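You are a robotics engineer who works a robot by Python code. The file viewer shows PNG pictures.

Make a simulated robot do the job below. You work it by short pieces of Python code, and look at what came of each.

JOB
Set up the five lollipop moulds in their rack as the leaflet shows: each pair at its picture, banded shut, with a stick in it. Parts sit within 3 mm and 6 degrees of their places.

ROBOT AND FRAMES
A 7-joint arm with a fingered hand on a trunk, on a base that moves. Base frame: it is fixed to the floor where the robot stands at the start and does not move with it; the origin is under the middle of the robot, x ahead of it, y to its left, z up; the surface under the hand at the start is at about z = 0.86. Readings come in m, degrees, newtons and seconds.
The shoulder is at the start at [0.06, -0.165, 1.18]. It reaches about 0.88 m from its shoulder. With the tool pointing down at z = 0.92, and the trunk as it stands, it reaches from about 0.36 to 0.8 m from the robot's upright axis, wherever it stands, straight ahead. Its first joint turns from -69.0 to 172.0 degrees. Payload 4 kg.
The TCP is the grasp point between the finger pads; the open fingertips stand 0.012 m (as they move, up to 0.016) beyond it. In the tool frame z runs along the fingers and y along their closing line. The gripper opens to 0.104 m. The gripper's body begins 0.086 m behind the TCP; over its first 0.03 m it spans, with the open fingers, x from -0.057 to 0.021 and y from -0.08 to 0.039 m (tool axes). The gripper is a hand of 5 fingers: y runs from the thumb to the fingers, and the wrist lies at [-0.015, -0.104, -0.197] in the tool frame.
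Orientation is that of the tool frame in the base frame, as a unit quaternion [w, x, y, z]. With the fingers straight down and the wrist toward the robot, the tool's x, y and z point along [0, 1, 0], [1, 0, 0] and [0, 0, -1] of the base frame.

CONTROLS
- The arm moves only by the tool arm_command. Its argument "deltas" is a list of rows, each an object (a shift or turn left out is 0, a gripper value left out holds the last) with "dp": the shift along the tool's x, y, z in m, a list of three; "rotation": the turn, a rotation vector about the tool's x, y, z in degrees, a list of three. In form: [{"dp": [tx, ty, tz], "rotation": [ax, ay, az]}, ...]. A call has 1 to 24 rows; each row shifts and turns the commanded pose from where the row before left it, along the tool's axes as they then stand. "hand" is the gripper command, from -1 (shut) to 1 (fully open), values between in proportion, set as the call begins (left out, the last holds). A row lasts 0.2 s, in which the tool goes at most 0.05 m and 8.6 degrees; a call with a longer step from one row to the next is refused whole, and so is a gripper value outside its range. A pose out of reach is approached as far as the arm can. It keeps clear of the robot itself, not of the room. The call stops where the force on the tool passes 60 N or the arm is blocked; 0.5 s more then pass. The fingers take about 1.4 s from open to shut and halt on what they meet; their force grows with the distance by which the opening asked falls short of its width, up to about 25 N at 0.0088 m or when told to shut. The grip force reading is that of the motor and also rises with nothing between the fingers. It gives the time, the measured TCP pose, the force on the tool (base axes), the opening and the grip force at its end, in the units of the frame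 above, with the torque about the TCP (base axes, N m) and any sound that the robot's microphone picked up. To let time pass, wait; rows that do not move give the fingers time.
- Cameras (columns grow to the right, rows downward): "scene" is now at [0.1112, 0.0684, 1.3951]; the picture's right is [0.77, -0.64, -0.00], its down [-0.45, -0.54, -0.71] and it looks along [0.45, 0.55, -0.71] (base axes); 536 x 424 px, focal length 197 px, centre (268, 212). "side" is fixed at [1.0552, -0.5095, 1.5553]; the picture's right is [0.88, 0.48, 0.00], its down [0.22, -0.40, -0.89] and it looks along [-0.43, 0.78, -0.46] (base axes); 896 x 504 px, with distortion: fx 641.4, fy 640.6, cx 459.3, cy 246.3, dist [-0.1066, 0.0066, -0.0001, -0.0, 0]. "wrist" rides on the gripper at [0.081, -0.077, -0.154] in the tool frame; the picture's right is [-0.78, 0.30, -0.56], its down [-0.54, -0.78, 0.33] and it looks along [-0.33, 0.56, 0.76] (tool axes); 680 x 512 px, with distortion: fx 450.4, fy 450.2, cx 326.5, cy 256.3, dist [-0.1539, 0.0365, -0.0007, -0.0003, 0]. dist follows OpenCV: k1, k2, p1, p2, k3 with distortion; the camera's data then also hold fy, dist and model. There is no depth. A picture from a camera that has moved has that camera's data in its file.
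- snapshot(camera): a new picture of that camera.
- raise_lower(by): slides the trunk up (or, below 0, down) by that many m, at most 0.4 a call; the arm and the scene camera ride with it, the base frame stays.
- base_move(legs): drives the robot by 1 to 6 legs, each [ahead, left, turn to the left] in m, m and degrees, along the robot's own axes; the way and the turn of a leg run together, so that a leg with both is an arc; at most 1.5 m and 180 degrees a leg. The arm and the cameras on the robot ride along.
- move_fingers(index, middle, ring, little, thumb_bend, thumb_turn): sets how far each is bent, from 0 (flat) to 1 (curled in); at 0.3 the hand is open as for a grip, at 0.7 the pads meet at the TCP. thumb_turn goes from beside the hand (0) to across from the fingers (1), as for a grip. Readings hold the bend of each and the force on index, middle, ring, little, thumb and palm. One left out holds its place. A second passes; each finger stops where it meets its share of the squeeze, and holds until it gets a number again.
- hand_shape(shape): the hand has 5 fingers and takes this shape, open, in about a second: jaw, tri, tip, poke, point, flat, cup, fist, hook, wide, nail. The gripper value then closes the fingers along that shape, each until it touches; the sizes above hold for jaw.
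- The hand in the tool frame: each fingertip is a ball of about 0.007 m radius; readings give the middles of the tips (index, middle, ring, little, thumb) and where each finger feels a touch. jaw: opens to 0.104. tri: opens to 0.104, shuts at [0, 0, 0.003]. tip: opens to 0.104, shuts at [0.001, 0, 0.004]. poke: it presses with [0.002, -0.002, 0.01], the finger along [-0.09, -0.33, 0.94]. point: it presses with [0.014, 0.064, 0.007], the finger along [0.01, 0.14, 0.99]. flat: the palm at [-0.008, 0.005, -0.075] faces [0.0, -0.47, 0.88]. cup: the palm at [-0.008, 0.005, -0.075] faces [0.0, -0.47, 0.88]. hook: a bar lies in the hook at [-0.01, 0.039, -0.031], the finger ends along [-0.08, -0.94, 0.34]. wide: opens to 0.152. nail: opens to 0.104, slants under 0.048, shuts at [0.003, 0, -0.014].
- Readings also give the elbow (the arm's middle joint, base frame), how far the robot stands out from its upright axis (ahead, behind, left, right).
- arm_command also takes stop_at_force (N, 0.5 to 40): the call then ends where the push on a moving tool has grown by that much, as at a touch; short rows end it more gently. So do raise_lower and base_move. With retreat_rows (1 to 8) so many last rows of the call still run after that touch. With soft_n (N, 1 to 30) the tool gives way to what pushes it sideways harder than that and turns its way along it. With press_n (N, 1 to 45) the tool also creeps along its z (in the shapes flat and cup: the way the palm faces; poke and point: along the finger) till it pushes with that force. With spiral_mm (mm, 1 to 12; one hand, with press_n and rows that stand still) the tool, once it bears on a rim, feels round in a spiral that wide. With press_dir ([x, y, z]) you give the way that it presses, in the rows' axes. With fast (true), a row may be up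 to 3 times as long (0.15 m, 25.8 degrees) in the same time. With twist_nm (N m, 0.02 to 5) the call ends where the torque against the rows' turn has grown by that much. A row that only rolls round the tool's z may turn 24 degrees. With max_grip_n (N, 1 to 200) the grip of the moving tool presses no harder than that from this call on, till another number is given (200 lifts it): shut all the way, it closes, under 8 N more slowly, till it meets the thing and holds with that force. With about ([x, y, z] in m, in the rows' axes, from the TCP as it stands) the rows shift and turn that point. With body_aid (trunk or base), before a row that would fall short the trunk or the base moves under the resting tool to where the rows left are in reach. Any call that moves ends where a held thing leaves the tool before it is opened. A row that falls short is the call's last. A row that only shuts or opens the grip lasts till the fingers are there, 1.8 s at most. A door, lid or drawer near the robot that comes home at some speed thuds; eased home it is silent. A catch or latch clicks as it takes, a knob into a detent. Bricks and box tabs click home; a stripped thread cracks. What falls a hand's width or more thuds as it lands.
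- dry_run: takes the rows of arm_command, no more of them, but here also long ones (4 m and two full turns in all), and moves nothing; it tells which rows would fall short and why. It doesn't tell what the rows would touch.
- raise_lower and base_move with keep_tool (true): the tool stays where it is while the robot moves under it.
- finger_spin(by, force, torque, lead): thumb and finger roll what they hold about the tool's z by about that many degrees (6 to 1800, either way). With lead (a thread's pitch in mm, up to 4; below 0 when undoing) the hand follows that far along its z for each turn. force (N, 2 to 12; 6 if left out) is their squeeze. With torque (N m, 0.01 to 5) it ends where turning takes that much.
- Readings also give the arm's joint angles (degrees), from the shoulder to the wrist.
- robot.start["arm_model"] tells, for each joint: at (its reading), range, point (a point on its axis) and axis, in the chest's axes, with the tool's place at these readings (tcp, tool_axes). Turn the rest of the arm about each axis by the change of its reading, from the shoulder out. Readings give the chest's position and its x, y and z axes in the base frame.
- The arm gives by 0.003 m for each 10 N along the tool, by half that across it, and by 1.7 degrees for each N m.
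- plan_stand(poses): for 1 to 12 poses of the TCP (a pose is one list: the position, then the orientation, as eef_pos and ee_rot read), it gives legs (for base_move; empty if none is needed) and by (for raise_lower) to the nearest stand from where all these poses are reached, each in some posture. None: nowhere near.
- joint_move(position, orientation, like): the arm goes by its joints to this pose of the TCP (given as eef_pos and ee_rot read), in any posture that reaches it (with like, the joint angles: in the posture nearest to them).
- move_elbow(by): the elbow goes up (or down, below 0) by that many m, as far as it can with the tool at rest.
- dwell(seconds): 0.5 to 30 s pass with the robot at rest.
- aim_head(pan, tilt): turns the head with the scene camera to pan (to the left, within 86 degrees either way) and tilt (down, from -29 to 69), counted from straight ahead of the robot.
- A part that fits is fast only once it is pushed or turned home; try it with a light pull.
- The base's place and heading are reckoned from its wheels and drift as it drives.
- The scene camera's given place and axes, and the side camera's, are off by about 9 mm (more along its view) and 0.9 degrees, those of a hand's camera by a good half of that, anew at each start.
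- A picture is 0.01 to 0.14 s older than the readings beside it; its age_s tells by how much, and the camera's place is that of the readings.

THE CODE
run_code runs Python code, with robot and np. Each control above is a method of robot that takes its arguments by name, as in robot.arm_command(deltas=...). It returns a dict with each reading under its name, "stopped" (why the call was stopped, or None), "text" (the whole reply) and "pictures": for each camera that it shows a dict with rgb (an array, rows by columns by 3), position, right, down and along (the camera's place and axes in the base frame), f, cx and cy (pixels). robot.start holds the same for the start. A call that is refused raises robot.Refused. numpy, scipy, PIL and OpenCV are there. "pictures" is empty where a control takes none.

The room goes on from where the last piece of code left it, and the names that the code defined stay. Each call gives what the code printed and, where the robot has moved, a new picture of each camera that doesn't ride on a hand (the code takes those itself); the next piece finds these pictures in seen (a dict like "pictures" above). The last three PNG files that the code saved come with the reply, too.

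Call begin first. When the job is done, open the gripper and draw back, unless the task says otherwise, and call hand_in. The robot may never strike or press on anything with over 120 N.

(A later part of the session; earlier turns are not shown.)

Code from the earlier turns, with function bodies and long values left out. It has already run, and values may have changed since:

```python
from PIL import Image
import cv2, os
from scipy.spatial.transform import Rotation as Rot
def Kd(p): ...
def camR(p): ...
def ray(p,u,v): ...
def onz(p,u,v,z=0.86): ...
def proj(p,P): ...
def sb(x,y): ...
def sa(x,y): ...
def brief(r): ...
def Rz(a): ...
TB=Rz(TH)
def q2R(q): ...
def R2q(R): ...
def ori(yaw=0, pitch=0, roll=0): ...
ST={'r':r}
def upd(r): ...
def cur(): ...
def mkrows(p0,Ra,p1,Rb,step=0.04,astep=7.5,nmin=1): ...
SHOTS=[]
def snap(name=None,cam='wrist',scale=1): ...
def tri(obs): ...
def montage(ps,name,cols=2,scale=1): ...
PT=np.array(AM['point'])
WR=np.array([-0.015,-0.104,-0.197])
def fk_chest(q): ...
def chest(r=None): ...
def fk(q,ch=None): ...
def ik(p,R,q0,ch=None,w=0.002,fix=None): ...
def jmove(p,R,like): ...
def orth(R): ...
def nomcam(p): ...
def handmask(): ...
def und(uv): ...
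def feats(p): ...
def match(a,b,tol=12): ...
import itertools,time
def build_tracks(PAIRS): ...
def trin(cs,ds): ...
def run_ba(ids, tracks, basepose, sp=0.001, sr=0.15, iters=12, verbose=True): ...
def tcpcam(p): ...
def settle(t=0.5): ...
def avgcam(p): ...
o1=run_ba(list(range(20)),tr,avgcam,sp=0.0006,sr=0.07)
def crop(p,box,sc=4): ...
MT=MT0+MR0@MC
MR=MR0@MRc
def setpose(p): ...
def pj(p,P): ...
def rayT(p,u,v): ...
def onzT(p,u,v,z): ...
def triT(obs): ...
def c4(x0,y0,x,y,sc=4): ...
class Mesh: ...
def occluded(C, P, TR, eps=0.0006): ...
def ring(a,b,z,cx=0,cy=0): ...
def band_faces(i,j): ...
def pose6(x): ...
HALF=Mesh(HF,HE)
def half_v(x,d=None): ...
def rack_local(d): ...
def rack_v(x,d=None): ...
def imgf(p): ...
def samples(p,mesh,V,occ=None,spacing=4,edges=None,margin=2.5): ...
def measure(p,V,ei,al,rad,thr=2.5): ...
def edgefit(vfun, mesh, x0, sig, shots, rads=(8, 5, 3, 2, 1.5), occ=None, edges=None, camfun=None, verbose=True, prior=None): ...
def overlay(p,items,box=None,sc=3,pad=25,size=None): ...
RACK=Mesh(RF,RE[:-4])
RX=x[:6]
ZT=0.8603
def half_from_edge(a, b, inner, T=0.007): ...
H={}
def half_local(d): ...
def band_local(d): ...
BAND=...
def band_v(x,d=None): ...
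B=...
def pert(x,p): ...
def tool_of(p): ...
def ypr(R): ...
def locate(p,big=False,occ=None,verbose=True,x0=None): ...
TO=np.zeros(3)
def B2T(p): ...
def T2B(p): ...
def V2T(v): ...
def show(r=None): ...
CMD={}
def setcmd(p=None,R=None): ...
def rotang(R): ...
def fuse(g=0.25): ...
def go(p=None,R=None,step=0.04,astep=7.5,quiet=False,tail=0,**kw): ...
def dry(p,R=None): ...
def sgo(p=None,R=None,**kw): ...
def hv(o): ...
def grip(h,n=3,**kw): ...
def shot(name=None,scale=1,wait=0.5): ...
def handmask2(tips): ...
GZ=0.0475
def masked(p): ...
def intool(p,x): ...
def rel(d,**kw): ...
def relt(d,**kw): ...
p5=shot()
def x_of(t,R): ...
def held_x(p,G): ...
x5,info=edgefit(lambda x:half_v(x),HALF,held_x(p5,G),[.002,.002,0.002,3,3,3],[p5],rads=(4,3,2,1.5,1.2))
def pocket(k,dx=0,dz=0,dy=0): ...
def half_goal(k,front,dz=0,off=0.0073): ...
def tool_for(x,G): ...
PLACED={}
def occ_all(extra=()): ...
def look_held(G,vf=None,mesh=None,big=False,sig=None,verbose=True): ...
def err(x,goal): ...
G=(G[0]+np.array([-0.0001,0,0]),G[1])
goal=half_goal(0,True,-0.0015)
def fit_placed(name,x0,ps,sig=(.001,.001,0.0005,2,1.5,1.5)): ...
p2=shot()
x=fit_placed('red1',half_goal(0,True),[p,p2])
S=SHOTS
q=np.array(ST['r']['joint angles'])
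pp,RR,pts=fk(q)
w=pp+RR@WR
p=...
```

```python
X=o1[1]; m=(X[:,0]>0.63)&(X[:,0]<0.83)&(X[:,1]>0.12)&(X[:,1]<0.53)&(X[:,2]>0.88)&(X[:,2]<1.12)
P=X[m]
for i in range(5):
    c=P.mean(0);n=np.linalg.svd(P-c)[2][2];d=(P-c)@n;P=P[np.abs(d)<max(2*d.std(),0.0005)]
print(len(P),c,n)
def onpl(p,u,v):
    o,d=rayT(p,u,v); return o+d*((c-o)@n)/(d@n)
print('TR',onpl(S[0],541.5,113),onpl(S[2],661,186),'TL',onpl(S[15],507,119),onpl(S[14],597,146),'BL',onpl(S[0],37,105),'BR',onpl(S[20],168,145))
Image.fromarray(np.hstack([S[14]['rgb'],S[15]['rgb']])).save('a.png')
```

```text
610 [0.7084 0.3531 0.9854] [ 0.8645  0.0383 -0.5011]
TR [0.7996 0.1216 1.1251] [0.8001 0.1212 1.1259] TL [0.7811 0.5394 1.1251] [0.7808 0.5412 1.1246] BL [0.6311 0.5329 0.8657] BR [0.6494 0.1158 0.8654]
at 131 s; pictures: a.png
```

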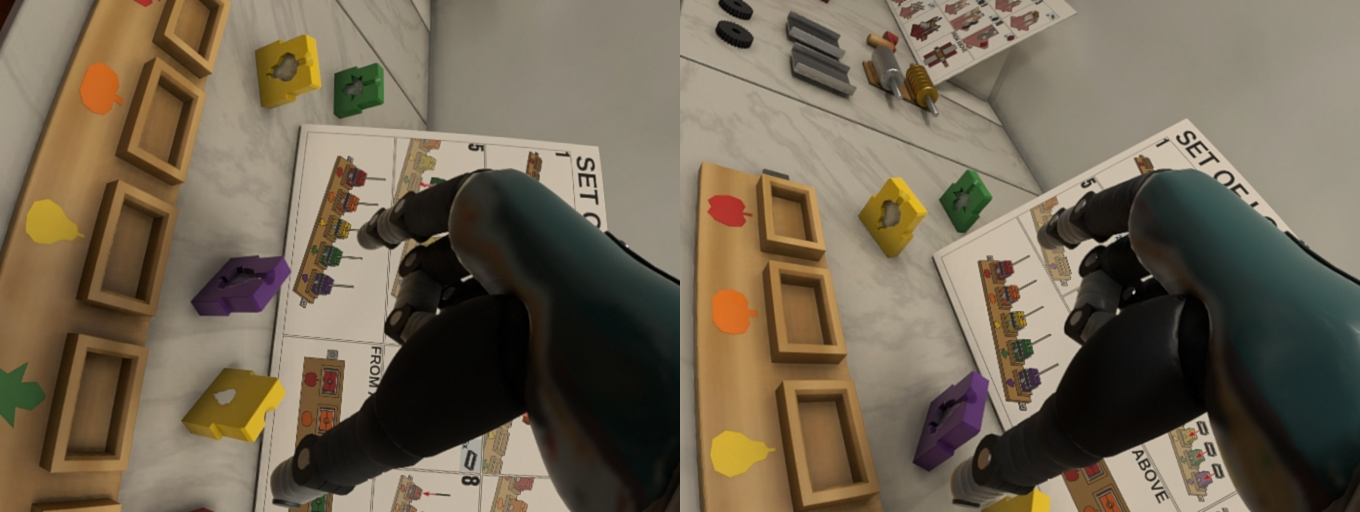

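```python
def hand_spheres(o=0.065):
    ty=o/2+0.007
    Sx=[((0,ty,0.004),0.008,'itip'),((0,ty+0.006,-0.014),0.009,'idip'),((0.003,min(ty+0.012,0.055),-0.038),0.011,'ipip'),((0.006,0.035,-0.062),0.014,'iprox'),((0.008,0.02,-0.085),0.016,'imcp'),
        ((0,-ty,0.002),0.009,'ttip'),((0,-ty-0.002,-0.02),0.01,'tip2'),((0.003,-(ty+0.045)/2,-0.045),0.014,'tmcp'),((0,-0.048,-0.085),0.023,'tbase')]
    for x_ in (-0.011,-0.028,-0.045): Sx+=[((x_,0.03,-0.043),0.013,'cpip'),((x_,0.006,-0.04),0.012,'cdip'),((x_,0.02,-0.085),0.016,'cmcp'),((x_,0.028,-0.064),0.013,'cprox')]
    Sx+=[((-0.034,-0.01,-0.105),0.025,'palm'),((0,-0.01,-0.105),0.025,'palm'),((-0.017,-0.05,-0.13),0.04,'palm2'),((-0.015,-0.078,-0.163),0.04,'flange'),(tuple(WR),0.058,'wrist'),(tuple(MT-0.01*MR[:,2]),0.032,'cam'),((0.06,-0.09,-0.18),0.025,'stalk')]
    return np.array([a for a,_,_ in Sx]),np.array([b for _,b,_ in Sx]),[c for _,_,c in Sx]
LO=np.array([0.649,0.116,0]); LR=Rz(np.radians(2.5))
def seg_d(P,a,b):
    a=np.array(a);b=np.array(b);t=np.clip(((P-a)@(b-a))/((b-a)@(b-a)),0,1);return np.linalg.norm(P-a-t[:,None]*(b-a),axis=1)
def d_leaf(P):
    Q=(P-LO)@LR; A=[(0,0.86),(0.153,1.128),(0.165,1.05),(0.195,0.86)]
    uz=Q[:,[0,2]]; d=np.min([seg_d(uz,A[i],A[(i+1)%4]) for i in range(4)],0)
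    ins=np.array([cv2.pointPolygonTest(np.array(A,np.float32),(float(a),float(b)),False)>0 for a,b in uz]); d=np.where(ins,0,d)
    dv=np.maximum(np.maximum(-Q[:,1],Q[:,1]-0.42),0); return np.hypot(d,dv)
def d_box(P,x,half,zc):
    t,R=pose6(x);Q=np.abs((P-t)@R-[0,0,zc])-half; return np.linalg.norm(np.maximum(Q,0),axis=1)
EXTRA={'holder':(np.array([0.925,0.25,ZT,0,0,0]),[0.03,0.10,0.02],0.02),'sticks':(np.array([0.925,0.25,ZT,0,0,0]),[0.012,0.08,0.06],0.06)}
WALL=0.974
def clear(p,R,q=None,ch=None,o=0.065,skip=(),n=4):
    c,rad,nm=hand_spheres(o); P=p+c@R.T; nm=list(nm)
    if q is not None:
        pts=fk(q,ch)[2]; w=p+R@WR; e=pts[3]; sh=pts[1]
        ex=[e]+[e+(w-e)*a for a in (.2,.35,.5,.65,.8)]+[sh+(e-sh)*a for a in (.3,.5,.7)]
        P=np.vstack([P,ex]); rad=np.r_[rad,0.075,0.05,0.048,0.042,0.042,0.042,0.055,0.055,0.055]; nm+=['elbow']+['fore']*5+['upper']*3
    D={'leaf':d_leaf(P),'wall':WALL-0.015*(P[:,1]+0.046)-P[:,0],'table':np.where(P[:,0]>0.33,P[:,2]-ZT,1)}
    for k,x in H.items():
        if k not in skip: D[k]=d_box(P,PLACED.get(k,x),[0.027,0.007,0.029],0.029)
    for k,(x,h,zc) in EXTRA.items():
        if k not in skip: D[k]=d_box(P,x,h,zc)
    out=sorted([(round(float((d-rad).min()),3),k,nm[int((d-rad).argmin())]) for k,d in D.items() if k not in skip])
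    return out[:n]
def stand(u,v,h=0,dz=0): return np.array([u+0.005,v,1.181+dz]),Rz(np.radians(h))
def robot_uv():
    x,y,h=ST['r']['robot x, y, heading']; P=B2T([x,y,0]); return P[0],P[1],h-np.degrees(np.arctan2(TB[1,0],TB[0,0]))
print(robot_uv())
H['grn2']=np.array([0.82,0.61,ZT,-120,0,0])
q=np.array(ST['r']['joint angles'])
for roll in (0,15,-15):
    x=H['red2'];R=ori(100.6,roll=roll);p=np.array([x[0],x[1],ZT+GZ]); ch=stand(0.28,0.33)
    qq,e=ik(p,R,q,ch); print(roll,qq.round(),round(e,2),(p+R@WR).round(3),clear(p,R,qq,ch,skip=('red2',)))
```

```text
(np.float64(-0.0029656360720518296), np.float64(0.4235852747708402), np.float64(-0.10000000000000142))
0 [ 81.  44. -88.  50. 125. -87. -98.] 0.0 [ 0.916 -0.041  1.105] [(0.0, 'wall', 'wrist'), (0.018, 'pur2', 'cdip'), (0.03, 'leaf', 'ipip'), (0.035, 'table', 'itip')]
15 [  82.   25.  -88.   15.  121. -107. -103.] 0.0 [ 0.965 -0.032  1.094] [(-0.049, 'wall', 'wrist'), (0.004, 'pur2', 'cdip'), (0.036, 'table', 'itip'), (0.037, 'leaf', 'itip')]
-15 [  79.   55.  -86.   67.  125.  -71. -102.] 0.0 [ 0.865 -0.051  1.102] [(0.023, 'leaf', 'ipip'), (0.03, 'pur2', 'cdip'), (0.036, 'table', 'itip'), (0.047, 'wall', 'cdip')]
at 131 s; pictures: none, as the robot has not moved
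```

```python
from scipy.spatial.transform import Slerp
def pathcheck(p,R,o=0.065,skip=(),N=6,held=None):
    p0,Ra=CMD['p'],CMD['R']; q=np.array(ST['r']['joint angles']); rv=Rot.from_matrix(Ra.T@R).as_rotvec(); best=None
    N=max(2,int(max(np.linalg.norm(np.array(p)-p0)/0.03,np.degrees(np.linalg.norm(rv))/12))+1)
    for a in np.linspace(0,1,N+1)[1:]:
        pp=p0+(np.array(p)-p0)*a;RR=Ra@Rot.from_rotvec(rv*a).as_matrix(); q,e=ik(pp,RR,q)
        c=clear(pp,RR,q,None,o,skip,n=1)[0]
        if best is None or c<best[0]: best=(c,round(a,2))
    return best
def cgo(p=None,R=None,margin=0.012,skip=(),**kw):
    p=CMD['p'] if p is None else np.array(p,float); R=CMD['R'] if R is None else R
    b=pathcheck(p,R,o=max(ST['r']['opening'],0.02),skip=skip)
    if b[0][0]<margin: raise RuntimeError('TOO CLOSE '+str(b))
    if not kw.get('quiet'): print('  clear',b)
    return sgo(p,R,**kw)
def basecheck(du,dv,skip=()):
    q=np.array(ST['r']['joint angles']);c,C=chest();best=None
    for a in np.linspace(0,1,12):
        d=np.array([du,dv,0])*a; cl=clear(CMD['p']+d,CMD['R'],q,(c+d,C),max(ST['r']['opening'],0.02),skip,n=1)[0]
        if best is None or cl<best: best=cl
    return best
def base_to(u,v,margin=0.03,skip=()):
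    u0,v0,h=robot_uv(); b=basecheck(u-u0,v-v0,skip); print('  base clear',b)
    if b[0]<margin: raise RuntimeError('TOO CLOSE '+str(b))
    d=Rz(np.radians(-h))@np.array([u-u0,v-v0,0])
    r=upd(robot.base_move(legs=[[float(d[0]),float(d[1]),0]])); 
    if r['stopped']: print('BASE STOPPED',r['stopped'])
    settle(1.0); setcmd(); show(); print('  robot',np.round(robot_uv(),4))
    return r
setcmd(*tool_of(p2))
r=cgo([0.47,0.50,1.03],margin=0.005)
r=cgo([0.50,0.06,1.03],ori(100.6,roll=-15))
r=grip(0.3,n=1)
r=base_to(0.28,0.33)
p=shot('w.png')
```

```text
clear ((0.04, 'red1', 'itip'), np.float64(0.33))
t 132.3 stop None p [0.4701 0.498  1.0321] ypr [90.6 -0.3  0.4] F [-0.3  0.3 -0.1] open 0.0591 gf 0.1 ff 0.1 0.0 J [99, 31, -94, 102, 114, -54, -26]
  clear ((0.088, 'red1', 'itip'), np.float64(0.07))
t 135.1 stop None p [0.4994 0.0574 1.0315] ypr [100.6   0.1 -15.1] F [-0.2  0.3  0.3] open 0.059 gf 0.1 ff 0.0 0.0 J [91, 76, -84, 83, 127, -86, -98]
t 135.6 stop None p [0.4996 0.0578 1.0314] ypr [100.6   0.2 -15. ] F [ 0.2 -0.2  0.2] open 0.0646 gf 0.2 ff 0.1 0.0 J [91, 76, -84, 83, 127, -86, -98]
   tips [0.0001, 0.0403, 0.0039] [-0.0005, -0.0407, 0.0028]
  base clear (0.088, 'leaf', 'cpip')
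t 139.3 stop None p [ 0.7835 -0.0396  1.032 ] ypr [100.4   0.3 -14.9] F [ 0.   0.  -0.1] open 0.0647 gf 0.1 ff 0.0 0.1 J [91, 76, -84, 83, 127, -86, -98]
  robot [ 0.2885  0.3332 -0.7   ]
shot 49
at 140 s; pictures: scene, side, w.png
```

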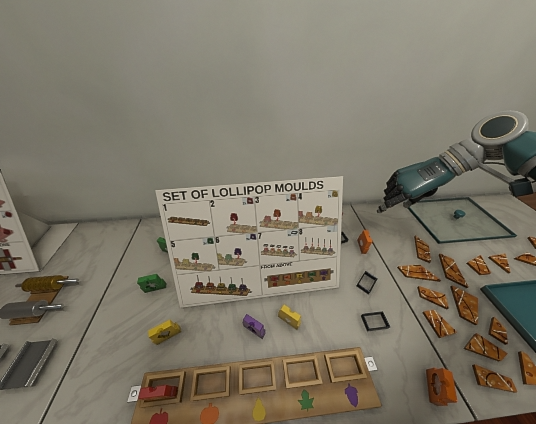

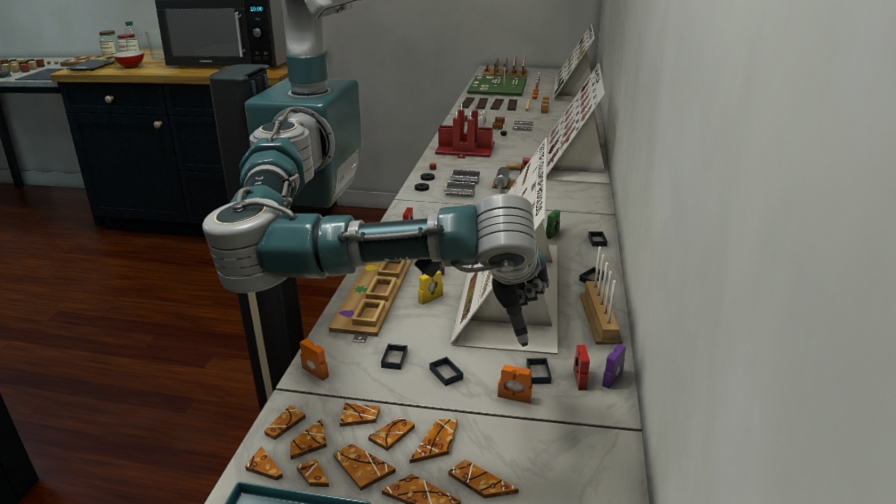

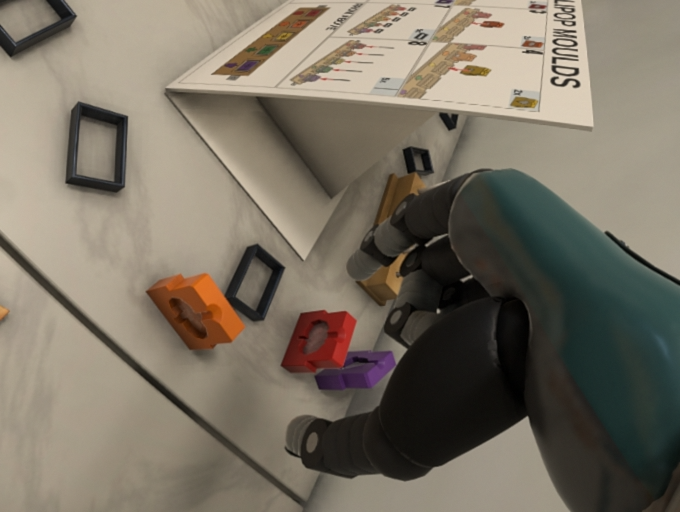

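```python
BD=np.array([0.0264,0.0174,0.0236,0.0146,0.0125])
LEAF=Mesh([[0,1,2,3]]); LEAFV=np.array([[0.6494,0.1158,0.8654],[0.7999,0.1214,1.1255],[0.781,0.5403,1.1249],[0.6311,0.5329,0.8657]])
def combine(items):
    F=[];E=[];V=[];o=0
    for m,v in items:
        F+=[[i+o for i in f] for f in m.F];E+=[(a+o,b+o) for a,b in m.E];V.append(v);o+=len(v)
    return Mesh(F,E),np.concatenate(V)
BPL={}
def scene(skip=()):
    it=[(RACK,rack_v(RX)),(LEAF,LEAFV)]+[(HALF,half_v(PLACED.get(k,x))) for k,x in H.items() if k not in skip and k not in UNSURE]+[(BAND,band_v(BPL.get(k,x))) for k,x in B.items() if k not in skip and k not in UNSURE]
    return combine(it)
UNSURE={'grn2'}
def gradmap(p):
    im=imgf(p);gx=cv2.Sobel(im,cv2.CV_32F,1,0)/8;gy=cv2.Sobel(im,cv2.CV_32F,0,1)/8
    return gx,gy
def coarse(p,M,V,occ=None,rng=0.016,yaws=(-1.5,-0.75,0,0.75,1.5)):
    ei,al=samples(pert(np.zeros(6),p),M,V,occ,spacing=8); P=V[ei[:,0]]*(1-al[:,None])+V[ei[:,1]]*al[:,None]; d=V[ei[:,1]]-V[ei[:,0]]
    q0=pert(np.zeros(6),p);t=pj(q0,P+d*1e-3)-pj(q0,P);t/=np.linalg.norm(t,axis=1)[:,None];n=np.c_[-t[:,1],t[:,0]]
    gx,gy=gradmap(p);gx=cv2.GaussianBlur(gx,(0,0),1);gy=cv2.GaussianBlur(gy,(0,0),1);best=(-1,None)
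    for yw in yaws:
      for a in np.arange(-rng,rng+1e-9,0.0012):
        for b in np.arange(-rng,rng+1e-9,0.0012):
            x=np.array([a,b,0,0,0,yw]);q=pj(pert(x,p),P).round().astype(int);i=np.clip(q[:,1],0,511);j=np.clip(q[:,0],0,679)
            sc=np.minimum(np.linalg.norm(gx[i,j]*n[:,:1]+gy[i,j]*n[:,1:],axis=1),12).mean()
            if sc>best[0]: best=(sc,x)
    return best[1]
def locate2(p,big=False,occ=None,skip=(),verbose=True):
    M,V=scene(skip)
    sig=[.012,.012,.001,.12,.12,1.5] if big else [.001,.001,.0007,.1,.1,.15]
    x0=coarse(p,M,V,occ) if big else np.zeros(6)
    x,info=edgefit(lambda x:V,M,x0,sig,[p],rads=(3,2,1.5,1.2,1.2),camfun=pert,occ=occ,verbose=False,prior=np.zeros(6))
    q=pert(x,p); p['C']=q['C'];p['R']=q['R']; p['loc']=x
    if verbose: print('  loc n',info['n'],'inl %.2f med %.2f'%(info['inl'],info['med']),'d',(x[:3]*1000).round(2),x[3:].round(2),'tool',tool_of(p)[0].round(4),ypr(tool_of(p)[1]).round(2))
    return x,info
def reframe(p,g=1.0):
    global TB,TO
    x=p['loc']*g; piv=p['C0']-p['R0']@MR.T@MT; dR=Rz(np.radians(x[5])); d=np.array([x[0],x[1],0])
    TO=piv+dR@(TO-piv)+d; TB=TB@dR.T
    setcmd(*tool_of(p))
t=time.time(); x,info=locate2(p,big=True); print(time.time()-t)
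Image.fromarray(overlay(p,[scene()],box=(0,0,680,512),sc=2)).save('a.png')
```

```text
loc n 649 inl 0.79 med 0.29 d [-2.16  3.24 -0.56] [0.1  0.03 0.18] tool [ 0.7811 -0.036   1.031 ] [100.52   0.12 -14.97]
0.4385063648223877
at 140 s; pictures: a.png
```

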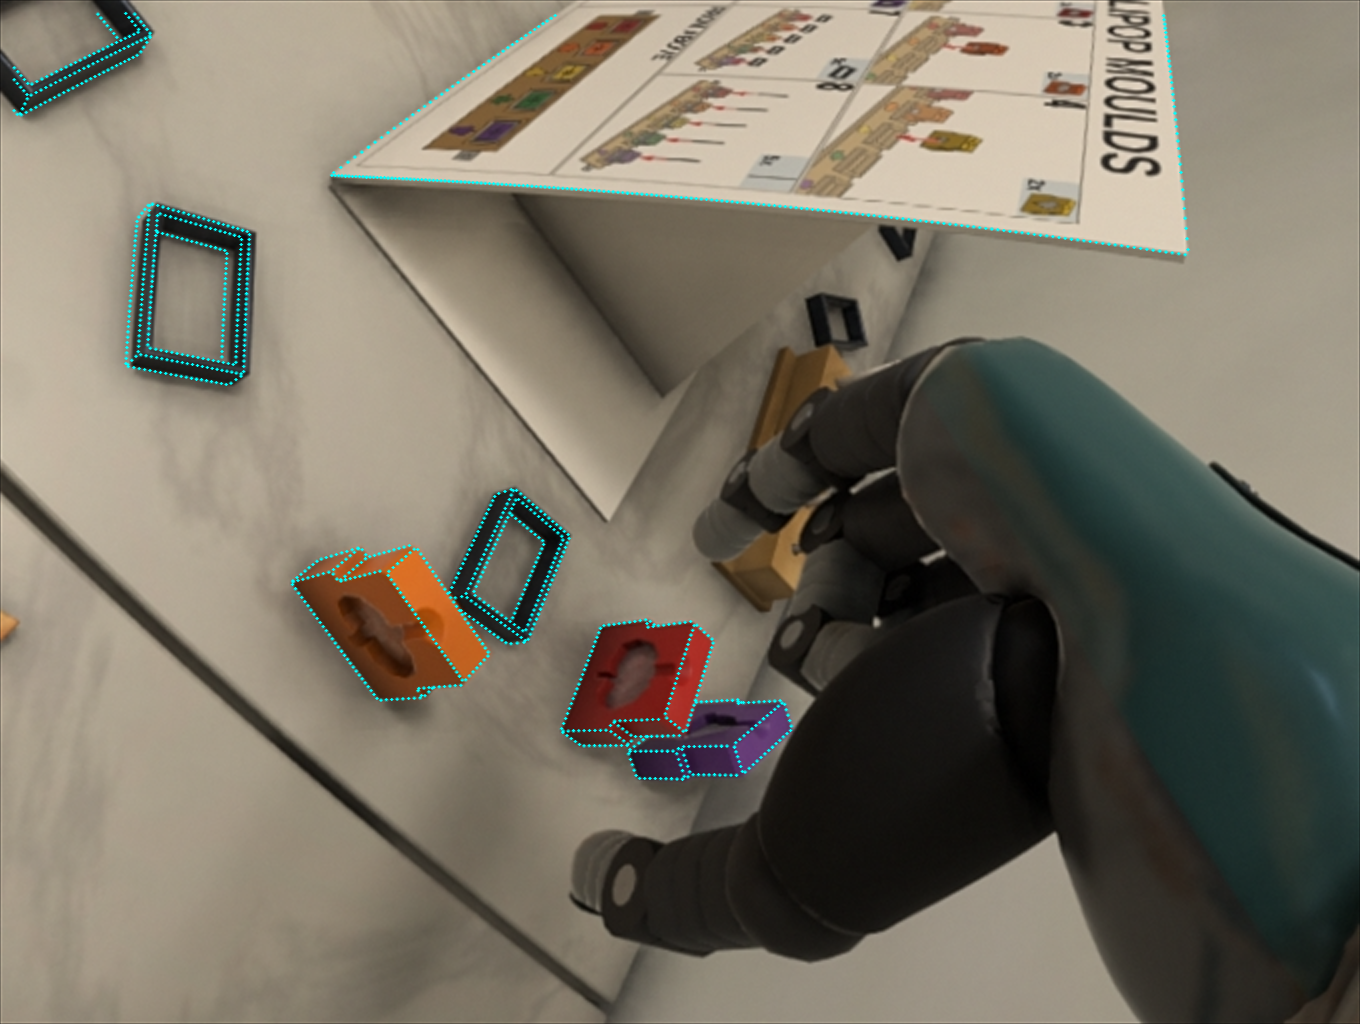

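```python
reframe(p)
L=[p]
r=cgo([0.86,0.0,1.02],ori(65,roll=-5)); p=shot(); locate2(p); L.append(p)
r=cgo([0.885,0.04,1.04],ori(70,pitch=-15,roll=-8)); p=shot(); locate2(p); L.append(p)
montage(L[1:],'a.png',cols=1,scale=1.6)
```

```text
clear ((0.05, 'wall', 'cpip'), np.float64(1.0))
t 141.4 stop None p [0.8587 0.0001 1.0187] ypr [64.7 -0.3 -5.3] F [ 0.   0.9 -0.5] open 0.0647 gf 0.2 ff 0.1 0.1 J [91, 67, -84, 79, 116, -70, -58]
shot 50
  loc n 399 inl 0.83 med 0.38 d [ 0.14 -0.26 -0.16] [ 0.07 -0.01  0.05] tool [0.8596 0.0004 1.0196] [64.91 -0.32 -5.31]
  clear ((0.033, 'wall', 'cpip'), np.float64(1.0))
t 143.1 stop None p [0.885  0.0395 1.039 ] ypr [ 70.1 -14.7  -8.2] F [-1.  -1.1 -0.3] open 0.0647 gf 0.0 ff 0.0 0.1 J [85, 65, -79, 77, 129, -64, -69]
shot 51
  loc n 347 inl 0.85 med 0.31 d [ 0.08  0.45 -0.85] [-0.02  0.03 -0.05] tool [0.8851 0.0405 1.0388] [ 69.87 -14.75  -8.24]
at 144 s; pictures: scene, side, a.png
```

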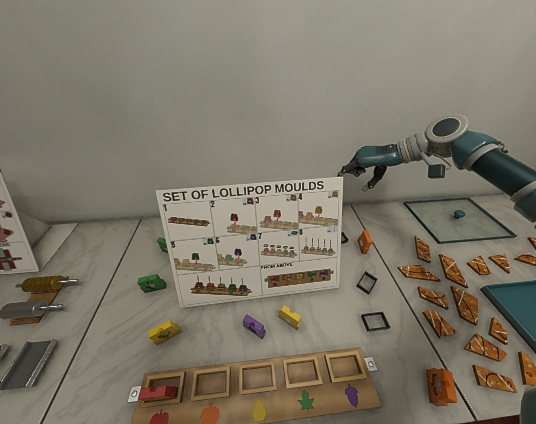

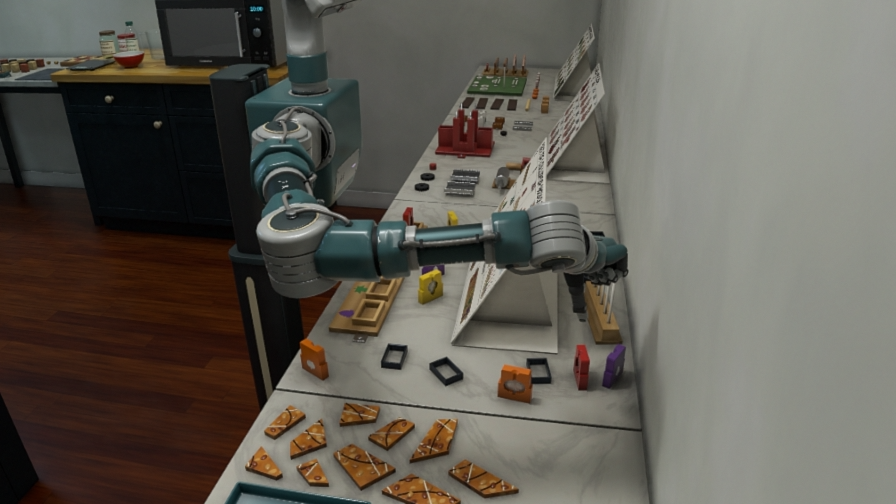

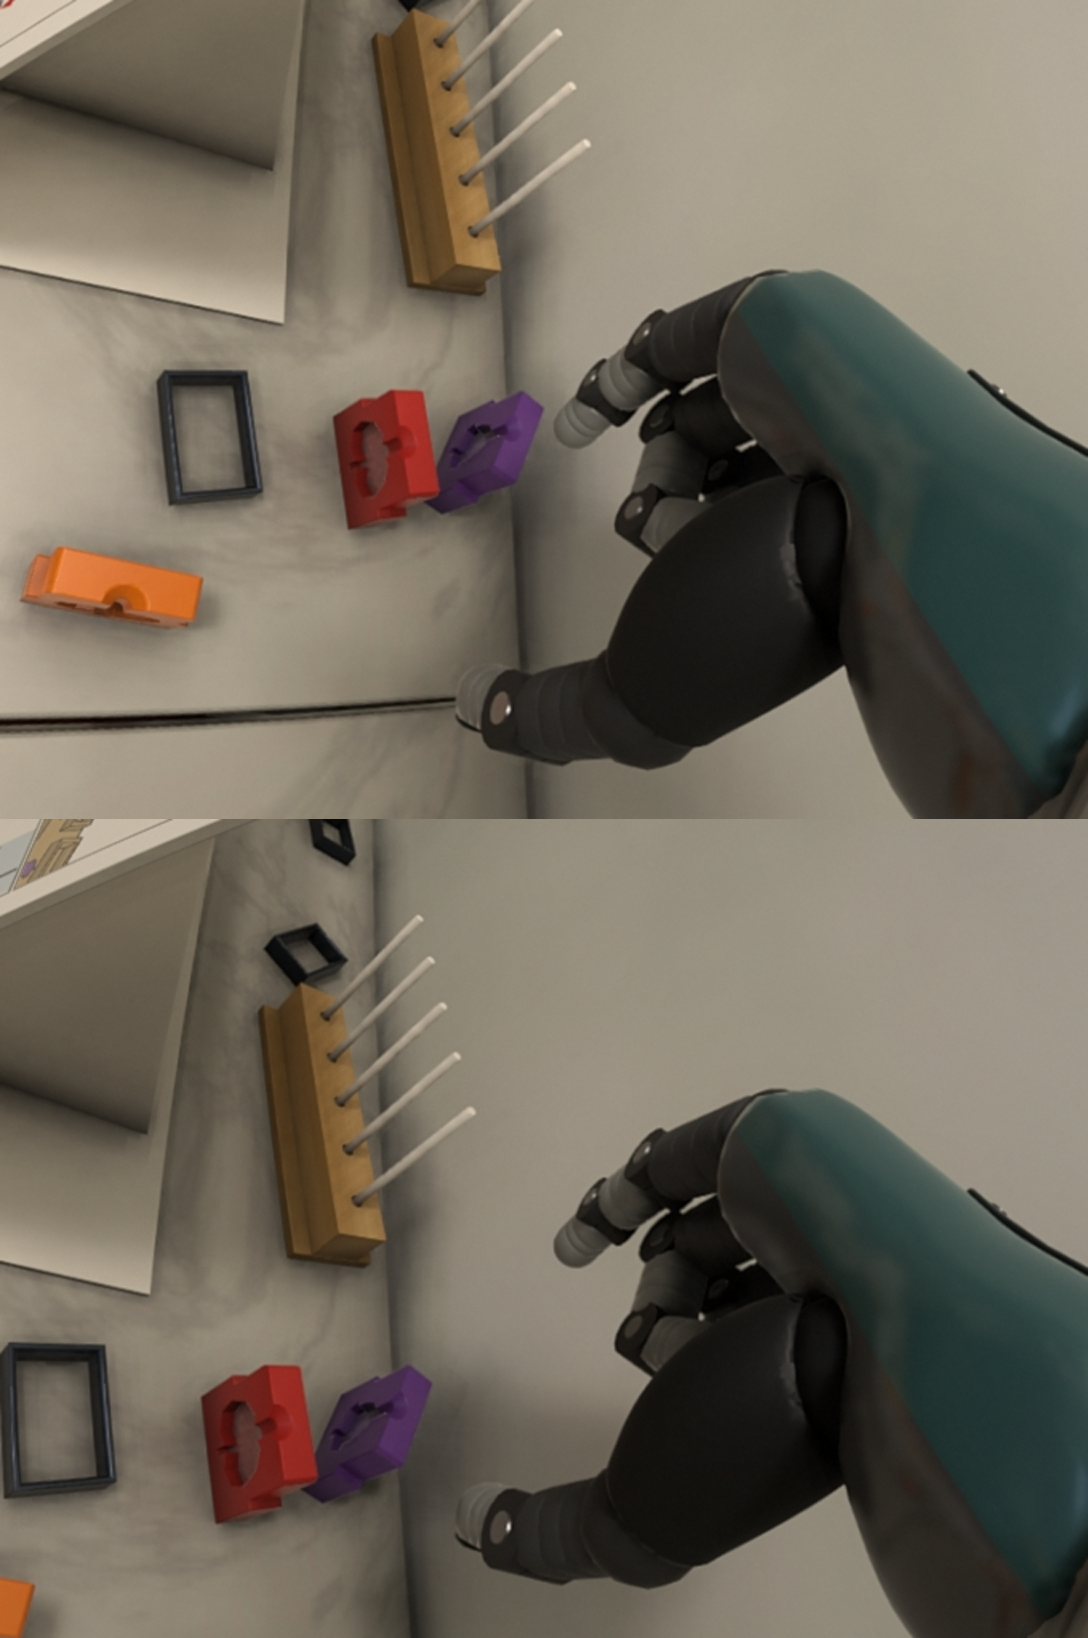

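```python
a,b=SHOTS[50],SHOTS[51]
f=lambda x,y,o=0:((x+.5)/1.6-.5,(y-o+.5)/1.6-.5)
for q1,q2 in zip([(438,42),(446,85),(454,131),(463,180),(473,231),(559,33),(573,86),(587,143)],[(325,1015),(331,1057),(339,1101),(347,1149),(356,1200),(444,1005),(458,1055),(473,1110)]):
    print(triT([(a,*f(*q1)),(b,*f(*q2,819))]))
print('holder',[onzT(b,*f(*q,819),ZT).round(3) for q in [(287,1258),(368,1267),(259,1010)]])
print('b5',[onzT(b,*f(*q,819),ZT+0.0125).round(3) for q in [(276,932),(317,923),(348,958),(307,971)]])
print('wall',[onzT(b,*f(*q,819),ZT).round(3) for q in [(373,840),(390,1300),(412,1620)]])
ps=SHOTS[20:23]+SHOTS[49:52]
for k in ('or2','red2','pur2'):
    M,V=scene((k,)); x,info=edgefit(lambda x:half_v(x),HALF,H[k],[.002,.002,0,3,0,0],SHOTS[49:52],rads=(3,2,1.5,1.2),occ=V[M.tri]); print(k,x,H[k]); H[k]=x
for k in ('b2','b3'):
    M,V=scene((k,)); x,info=edgefit(lambda x:band_v(x[:6],x[6:]),BAND,np.r_[B[k],BD],[.002,.002,0,3,0,0,.0005,.0005,.0005,.0005,.001],SHOTS[49:52],rads=(2,1.5,1.2),occ=V[M.tri]); print(k,x[:4],x[6:]*1000,B[k]); B[k]=x[:6]
```

```text
(array([0.907 , 0.3192, 0.8917]), [array([-0.,  0.]), array([ 0., -0.])])
(array([0.9173, 0.2954, 0.8847]), [array([-0.3,  0.2]), array([ 0.3, -0.2])])
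(array([0.9214, 0.2595, 0.8879]), [array([-0.,  0.]), array([ 0., -0.])])
(array([0.9224, 0.2203, 0.895 ]), [array([-0.1,  0. ]), array([ 0.1, -0. ])])
(array([0.9223, 0.1822, 0.9037]), [array([-0.2,  0.1]), array([ 0.2, -0.1])])
(array([0.9119, 0.2431, 0.9887]), [array([-0.,  0.]), array([ 0., -0.])])
(array([0.9176, 0.2127, 0.9889]), [array([ 0., -0.]), array([-0.,  0.])])
(array([0.9265, 0.1864, 0.9858]), [array([ 0.2, -0. ]), array([-0.2,  0. ])])
holder [array([0.909, 0.165, 0.86 ]), array([0.961, 0.176, 0.86 ]), array([0.879, 0.332, 0.86 ])]
b5 [array([0.877, 0.398, 0.873]), array([0.908, 0.436, 0.873]), array([0.935, 0.418, 0.873]), array([0.903, 0.377, 0.873])]
wall [array([0.967, 0.64 , 0.86 ]), array([0.975, 0.159, 0.86 ]), array([ 0.979, -0.009,  0.86 ])]
fit n 187 / 193 med 0.29 inl 0.85
or2 [  0.7781  -0.005    0.8603 171.7913   0.       0.    ] [  0.7778  -0.0051   0.8603 171.5395   0.       0.    ]
fit n 235 / 239 med 0.23 inl 0.92
red2 [   0.8816    0.0585    0.8603 -259.1876    0.        0.    ] [   0.8817    0.0584    0.8603 -259.4186    0.        0.    ]
fit n 179 / 180 med 0.19 inl 0.99
pur2 [ 0.9365  0.0702  0.8603 63.4949  0.      0.    ] [ 0.9359  0.07    0.8603 63.8818  0.      0.    ]
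fit n 155 / 157 med 0.15 inl 0.91
b2 [  0.6557   0.0326   0.8603 133.0787] [26.4419 17.528  24.1844 14.1076 13.2007] [  0.6562   0.0326   0.8603 133.0957   0.       0.    ]
fit n 432 / 441 med 0.19 inl 0.94
b3 [  0.8117   0.0626   0.8603 102.1979] [26.5517 17.6545 23.9967 15.0762 12.89  ] [  0.8123   0.0627   0.8603 102.1116   0.       0.    ]
at 144 s; pictures: none, as the robot has not moved
```

```python
EXTRA={'holder':(np.array([0.919,0.251,ZT,12,0,0]),[0.026,0.088,0.02],0.02),'sticks':(np.array([0.919,0.251,ZT,12,0,0]),[0.004,0.07,0.064],0.064)}
B['b5']=np.array([0.906,0.407,ZT,52,0,0]);B['b4']=np.array([0.925,0.60,ZT,100,0,0]);UNSURE|={'b4','b5'}
GP=np.array([0.0002,-0.001,0.003])
def grasp_pose(x,flip,roll=0,pitch=0,h=0.0445,dz=0):
    R=ori(x[3]+(180 if flip else 0),pitch=pitch,roll=roll); return np.array([x[0],x[1],x[2]+h+dz])-R@GP,R
def look_part(name,big=False):
    p=shot(); Vh=half_v(H[name]); locate2(p,big=big,skip=(name,),occ=Vh[HALF.tri])
    M,V=scene((name,)); x,info=edgefit(lambda x:half_v(x),HALF,H[name],[.002,.002,0,3,0,0],[p],rads=(4,3,2,1.5,1.2),occ=V[M.tri],verbose=False)
    print('  part',name,'n',info['n'],'inl %.2f'%info['inl'],x[:4],'d',((x-H[name])[:2]*1000).round(1))
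    if info['inl']<0.6 or info['n']<40: raise RuntimeError('poor fit')
    H[name]=x; setcmd(*tool_of(p)); return p,x
def look_held(G,name,vf=None,mesh=None,big=False,sig=None,verbose=True):
    vf=vf or half_v; mesh=mesh or HALF
    p=shot(); locate2(p,big=big,skip=(name,),occ=vf(held_x(p,G))[mesh.tri],verbose=verbose)
    M,V=scene((name,))
    x,info=edgefit(lambda x:vf(x),mesh,held_x(p,G),sig or [.001,.001,0.0007,2,2,2],[p],rads=(3,2,1.5,1.2),occ=V[M.tri],verbose=False)
    G2=intool(p,x)
    if verbose: print('  held n',info['n'],'inl %.2f'%info['inl'],'x',x.round(4),'G',(G2[0]*1000).round(2),'dG',((G2[0]-G[0])*1000).round(2),round(rotang(G2[1]@G[1].T),2))
    return p,x,G2
def pick_half(name,flip,roll=0,pitch=0,margin=0.008,hover=0.04,force=10):
    if abs(ST['r']['opening']-0.066)>0.004: grip(hv(0.066),n=2)
    cgo(*grasp_pose(H[name],flip,roll,pitch,dz=hover),skip=(name,),margin=margin,step=0.03)
    p,x=look_part(name)
    r=cgo(*grasp_pose(x,flip,roll,pitch),skip=(name,),margin=margin,step=0.008,stop_at_force=5)
    if r['stopped']: raise RuntimeError('touched on the way down')
    p,x=look_part(name); t,R=grasp_pose(x,flip,roll,pitch)
    print('  residual',((t-CMD['p'])*1000).round(2))
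    if np.linalg.norm(t-CMD['p'])>0.0006: go(t,R,quiet=True)
    G=(R.T@(x[:3]-t),R.T@pose6(x)[1])
    grip(hv(0.054),n=2); r=grip(-1,n=5,max_grip_n=force)
    if not 0.038<r['opening']<0.046: raise RuntimeError('odd opening')
    rel([0,0,0.03],step=0.008,quiet=True)
    p,x,G=look_held(G,name,sig=[.0015,.0015,0.001,3,3,3]); setcmd(*tool_of(p))
    montage([p['rgb'],overlay(p,[(HALF,half_v(x))],sc=2.5,size=102)],'a.png')
    return G
r=cgo([0.87,0.04,0.99],ori(100.8,roll=-15))
G=pick_half('red2',False,roll=-15)
```

```text
clear ((0.035, 'leaf', 'ipip'), np.float64(1.0))
t 145.1 stop None p [0.8693 0.0403 0.9908] ypr [100.9   0.1 -15. ] F [ 0.1 -0.  -0.4] open 0.0647 gf 0.0 ff 0.0 0.1 J [81, 58, -76, 72, 120, -81, -95]
  clear ((0.027, 'leaf', 'ipip'), np.float64(1.0))
t 146.0 stop None p [0.8798 0.0586 0.9467] ypr [100.8   0.2 -14.9] F [-0.2  0.9 -0.3] open 0.0647 gf 0.1 ff 0.0 0.0 J [77, 55, -75, 70, 118, -78, -96]
shot 52
  loc n 342 inl 0.70 med 0.39 d [ 0.23  0.12 -0.89] [ 0.02 -0.06 -0.05] tool [0.8798 0.0597 0.946 ] [100.76   0.17 -15.  ]
  part red2 n 128 inl 0.80 [   0.8813    0.058     0.8603 -258.9188] d [-0.3 -0.5]
  clear ((0.021, 'leaf', 'ipip'), np.float64(1.0))
t 148.4 stop None p [0.8818 0.0587 0.9088] ypr [101.4   0.  -15. ] F [0.4 1.1 0.2] open 0.0647 gf 0.0 ff 0.0 0.0 J [74, 54, -77, 68, 119, -75, -100]
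shot 53
  loc n 357 inl 0.72 med 0.50 d [ 0.1   0.73 -1.7 ] [ 0.05 -0.07 -0.1 ] tool [0.881  0.0591 0.9081] [101.2    0.06 -15.04]
  part red2 n 151 inl 0.83 [   0.8815    0.0579    0.8603 -259.2918] d [ 0.1 -0. ]
  residual [-0.28 -0.31 -0.38]
t 150.0 stop None p [0.8816 0.0589 0.9089] ypr [101.4   0.  -15. ] F [ 0.1 -0.  -0. ] open 0.0531 gf 0.1 ff 0.0 0.0 J [74, 54, -77, 68, 119, -75, -100]
   tips [-0.0003, 0.0329, 0.0038] [0.0008, -0.036, 0.0031]
t 152.0 stop None p [0.8817 0.0587 0.909 ] ypr [101.4   0.  -15. ] F [-0.1 -0.2 -0. ] open 0.0406 gf 10.4 ff 9.9 9.8 J [74, 54, -77, 68, 119, -75, -100]
   tips [0.0, 0.0272, 0.0038] [-0.0002, -0.0292, 0.0029]
shot 54
  loc n 312 inl 0.73 med 0.43 d [ 0.64  1.32 -1.74] [ 0.01 -0.02 -0.08] tool [0.8813 0.0585 0.9373] [101.28   0.05 -15.01]
  held n 116 inl 0.86 x [  0.8824   0.0576   0.8887 101.0836   0.0724  -0.604 ] G [11.65 -1.02 47.19] dG [-0.07 -0.02  1.21] 0.63
at 154 s; pictures: scene, side, a.png
```

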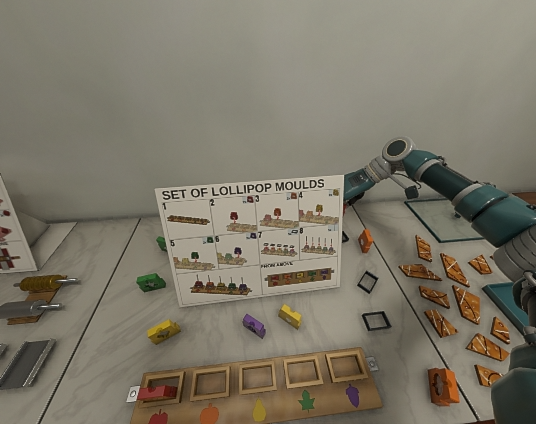

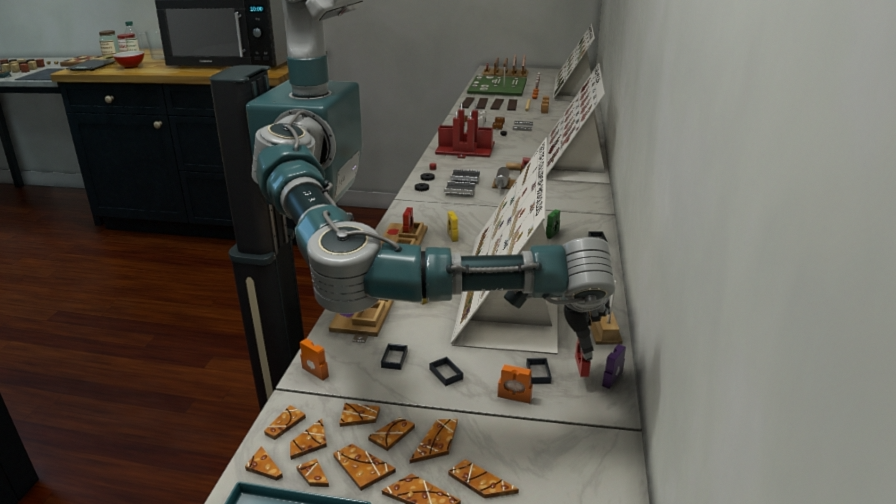

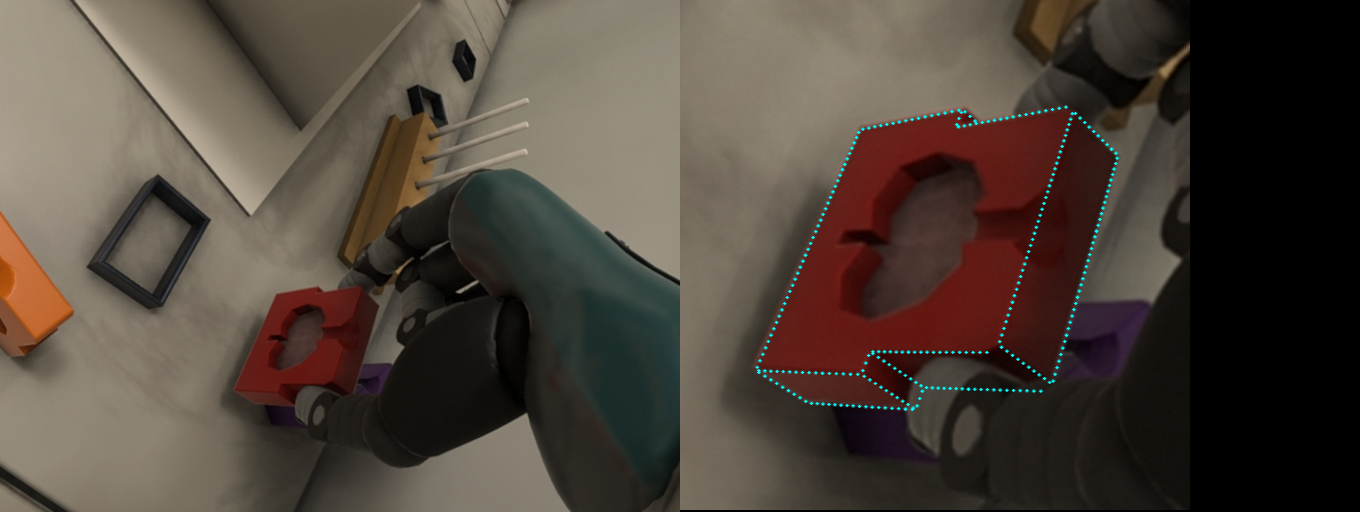

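```python
nm='red2'
r=cgo([0.87,0.04,1.0],skip=(nm,),step=0.02)
r=cgo([0.78,-0.02,1.03],skip=(nm,),step=0.03)
r=base_to(0.03,0.42,skip=(nm,))
goal=half_goal(0,False,0.085)
t,R=tool_for(goal,G)
r=cgo([0.50,0.30,1.03],R,skip=(nm,),step=0.03)
p,x,G2=look_held(G,nm,big=True); reframe(p)
Image.fromarray(overlay(p,[(HALF,half_v(x)),scene((nm,))],box=(0,0,680,512),sc=2)).save('a.png')
```

```text
clear ((0.037, 'leaf', 'iprox'), np.float64(0.33))
t 155.0 stop None p [0.8708 0.0388 1.0011] ypr [101.2  -0.  -14.9] F [-0.7 -0.4  0.1] open 0.0404 gf 9.9 ff 9.9 9.9 J [84, 58, -76, 71, 121, -84, -94]
  clear ((0.052, 'leaf', 'ipip'), np.float64(0.25))
t 156.2 stop None p [ 0.7798 -0.0216  1.0314] ypr [101.3   0.1 -14.9] F [ 0.5  0.6 -1.4] open 0.0404 gf 10.2 ff 9.7 9.8 J [83, 75, -72, 85, 124, -88, -94]
  base clear (0.076, 'leaf', 'cpip')
t 158.9 stop None p [0.5214 0.0656 1.0318] ypr [101.3   0.2 -14.8] F [-0.1 -0.  -0.8] open 0.0404 gf 9.7 ff 9.8 9.6 J [83, 75, -72, 85, 124, -88, -94]
  robot [ 0.0249  0.4171 -0.3183]
  clear ((0.109, 'pur1', 'itip'), np.float64(1.0))
t 161.0 stop None p [0.5016 0.2994 1.0298] ypr [ 91.   -0.1 -14.8] F [ 0.1 -0.7 -2. ] open 0.0404 gf 9.4 ff 9.7 9.8 J [83, 63, -74, 116, 105, -63, -46]
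shot 55
  loc n 1423 inl 0.91 med 0.15 d [ 2.44 -1.32  0.32] [ 0.1   0.08 -0.07] tool [0.5031 0.2977 1.0298] [ 91.04  -0.22 -14.77]
  held n 118 inl 0.92 x [ 0.5042  0.2974  0.9809 90.893  -1.0352 -0.7056] G [11.44 -0.56 47.58] dG [-0.21  0.45  0.39] 0.91
at 161 s; pictures: scene, side, a.png
```

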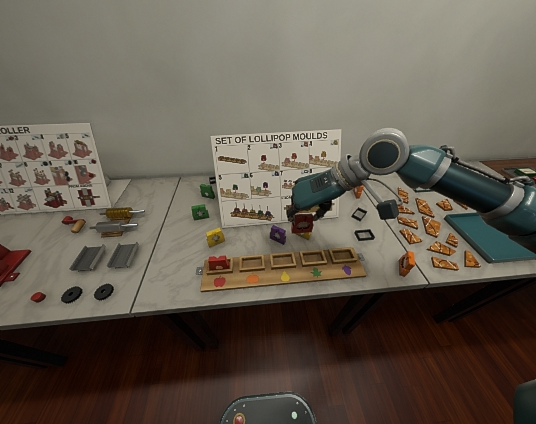

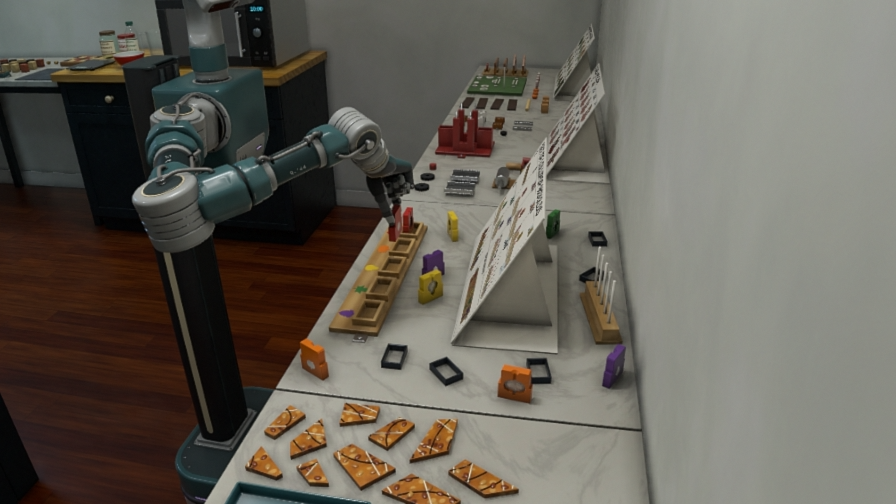

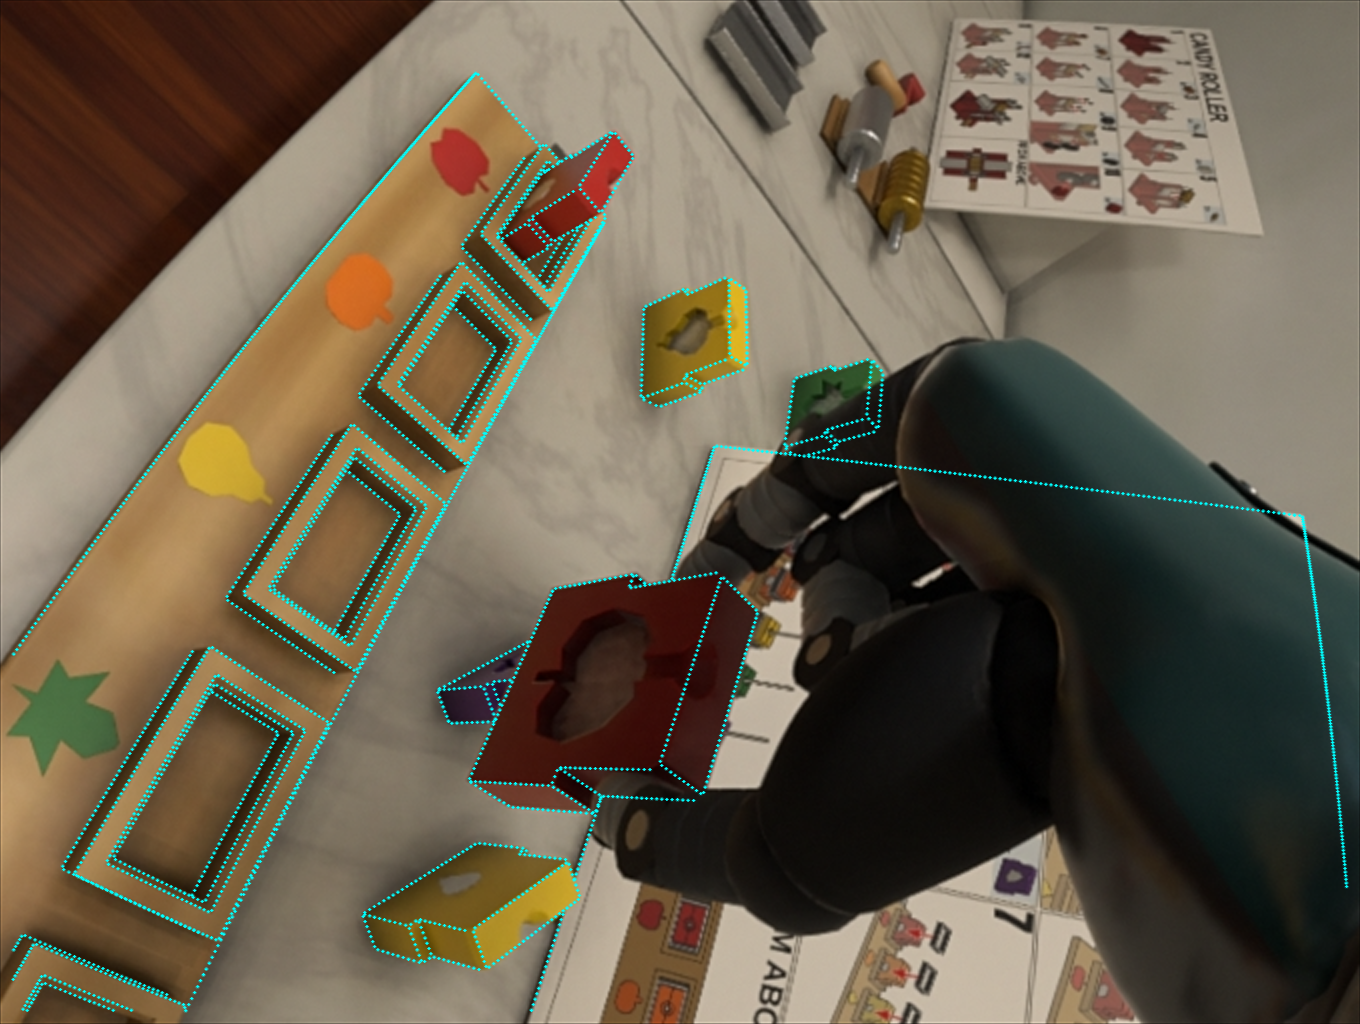

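```python
G=G2
goal=half_goal(0,False,0.075,off=0.0105)
r=cgo(*tool_for(goal,G),skip=(nm,),step=0.03)
p,x,G2=look_held(G,nm); setcmd(*tool_of(p)); print(err(x,goal)); G=G2
goal=half_goal(0,False,0.018,off=0.0095)
r=go(*tool_for(goal,G),step=0.006,stop_at_force=3)
p,x,G2=look_held(G,nm); setcmd(*tool_of(p)); print(err(x,goal),err(held_x(p,G),goal))
Image.fromarray(overlay(p,[(HALF,half_v(x)),scene((nm,))],sc=4,size=130)).save('a.png')
```

```text
clear ((0.055, 'red1', 'itip'), np.float64(1.0))
t 163.5 stop None p [0.4853 0.5276 0.9978] ypr [ 90.9   0.8 -13.9] F [-0.4  0.3 -1.6] open 0.0404 gf 9.6 ff 9.8 9.6 J [86, 27, -83, 112, 80, -59, -10]
shot 56
  loc n 528 inl 0.85 med 0.17 d [ 0.61 -0.18 -0.91] [ 0.03 -0.07 -0.07] tool [0.4857 0.5272 0.9961] [ 90.96   0.79 -14.07]
  held n 117 inl 0.92 x [ 0.4863  0.526   0.9467 90.7533  0.1817  0.7052] G [11.41 -0.51 48.05] dG [-0.03  0.05  0.47] 0.74
(array([-0.91,  1.1 , -0.67]), array([-0.18,  0.71, -0.11]))
t 166.5 stop None p [0.4844 0.5246 0.9392] ypr [ 91.    0.8 -14.4] F [ 0.4  0.5 -0.8] open 0.0404 gf 9.8 ff 9.7 9.5 J [80, 28, -86, 112, 73, -54, -10]
shot 57
  loc n 541 inl 0.83 med 0.27 d [ 0.44 -0.84 -0.01] [ 0.07 -0.09 -0.03] tool [0.4847 0.5249 0.9402] [ 90.96   0.72 -14.51]
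  held n 80 inl 0.89 x [ 0.4851  0.5235  0.8904 90.9656  0.9664  1.5964] G [12.14 -0.74 48.27] dG [ 0.73 -0.23  0.22] 1.59
(array([-1.18, -1.42,  0.05]), array([-0.97,  1.6 ,  0.09])) (array([-0.53, -1.19,  0.45]), array([-0.11,  0.27, -0.1 ]))
at 167 s; pictures: scene, side, a.png
```

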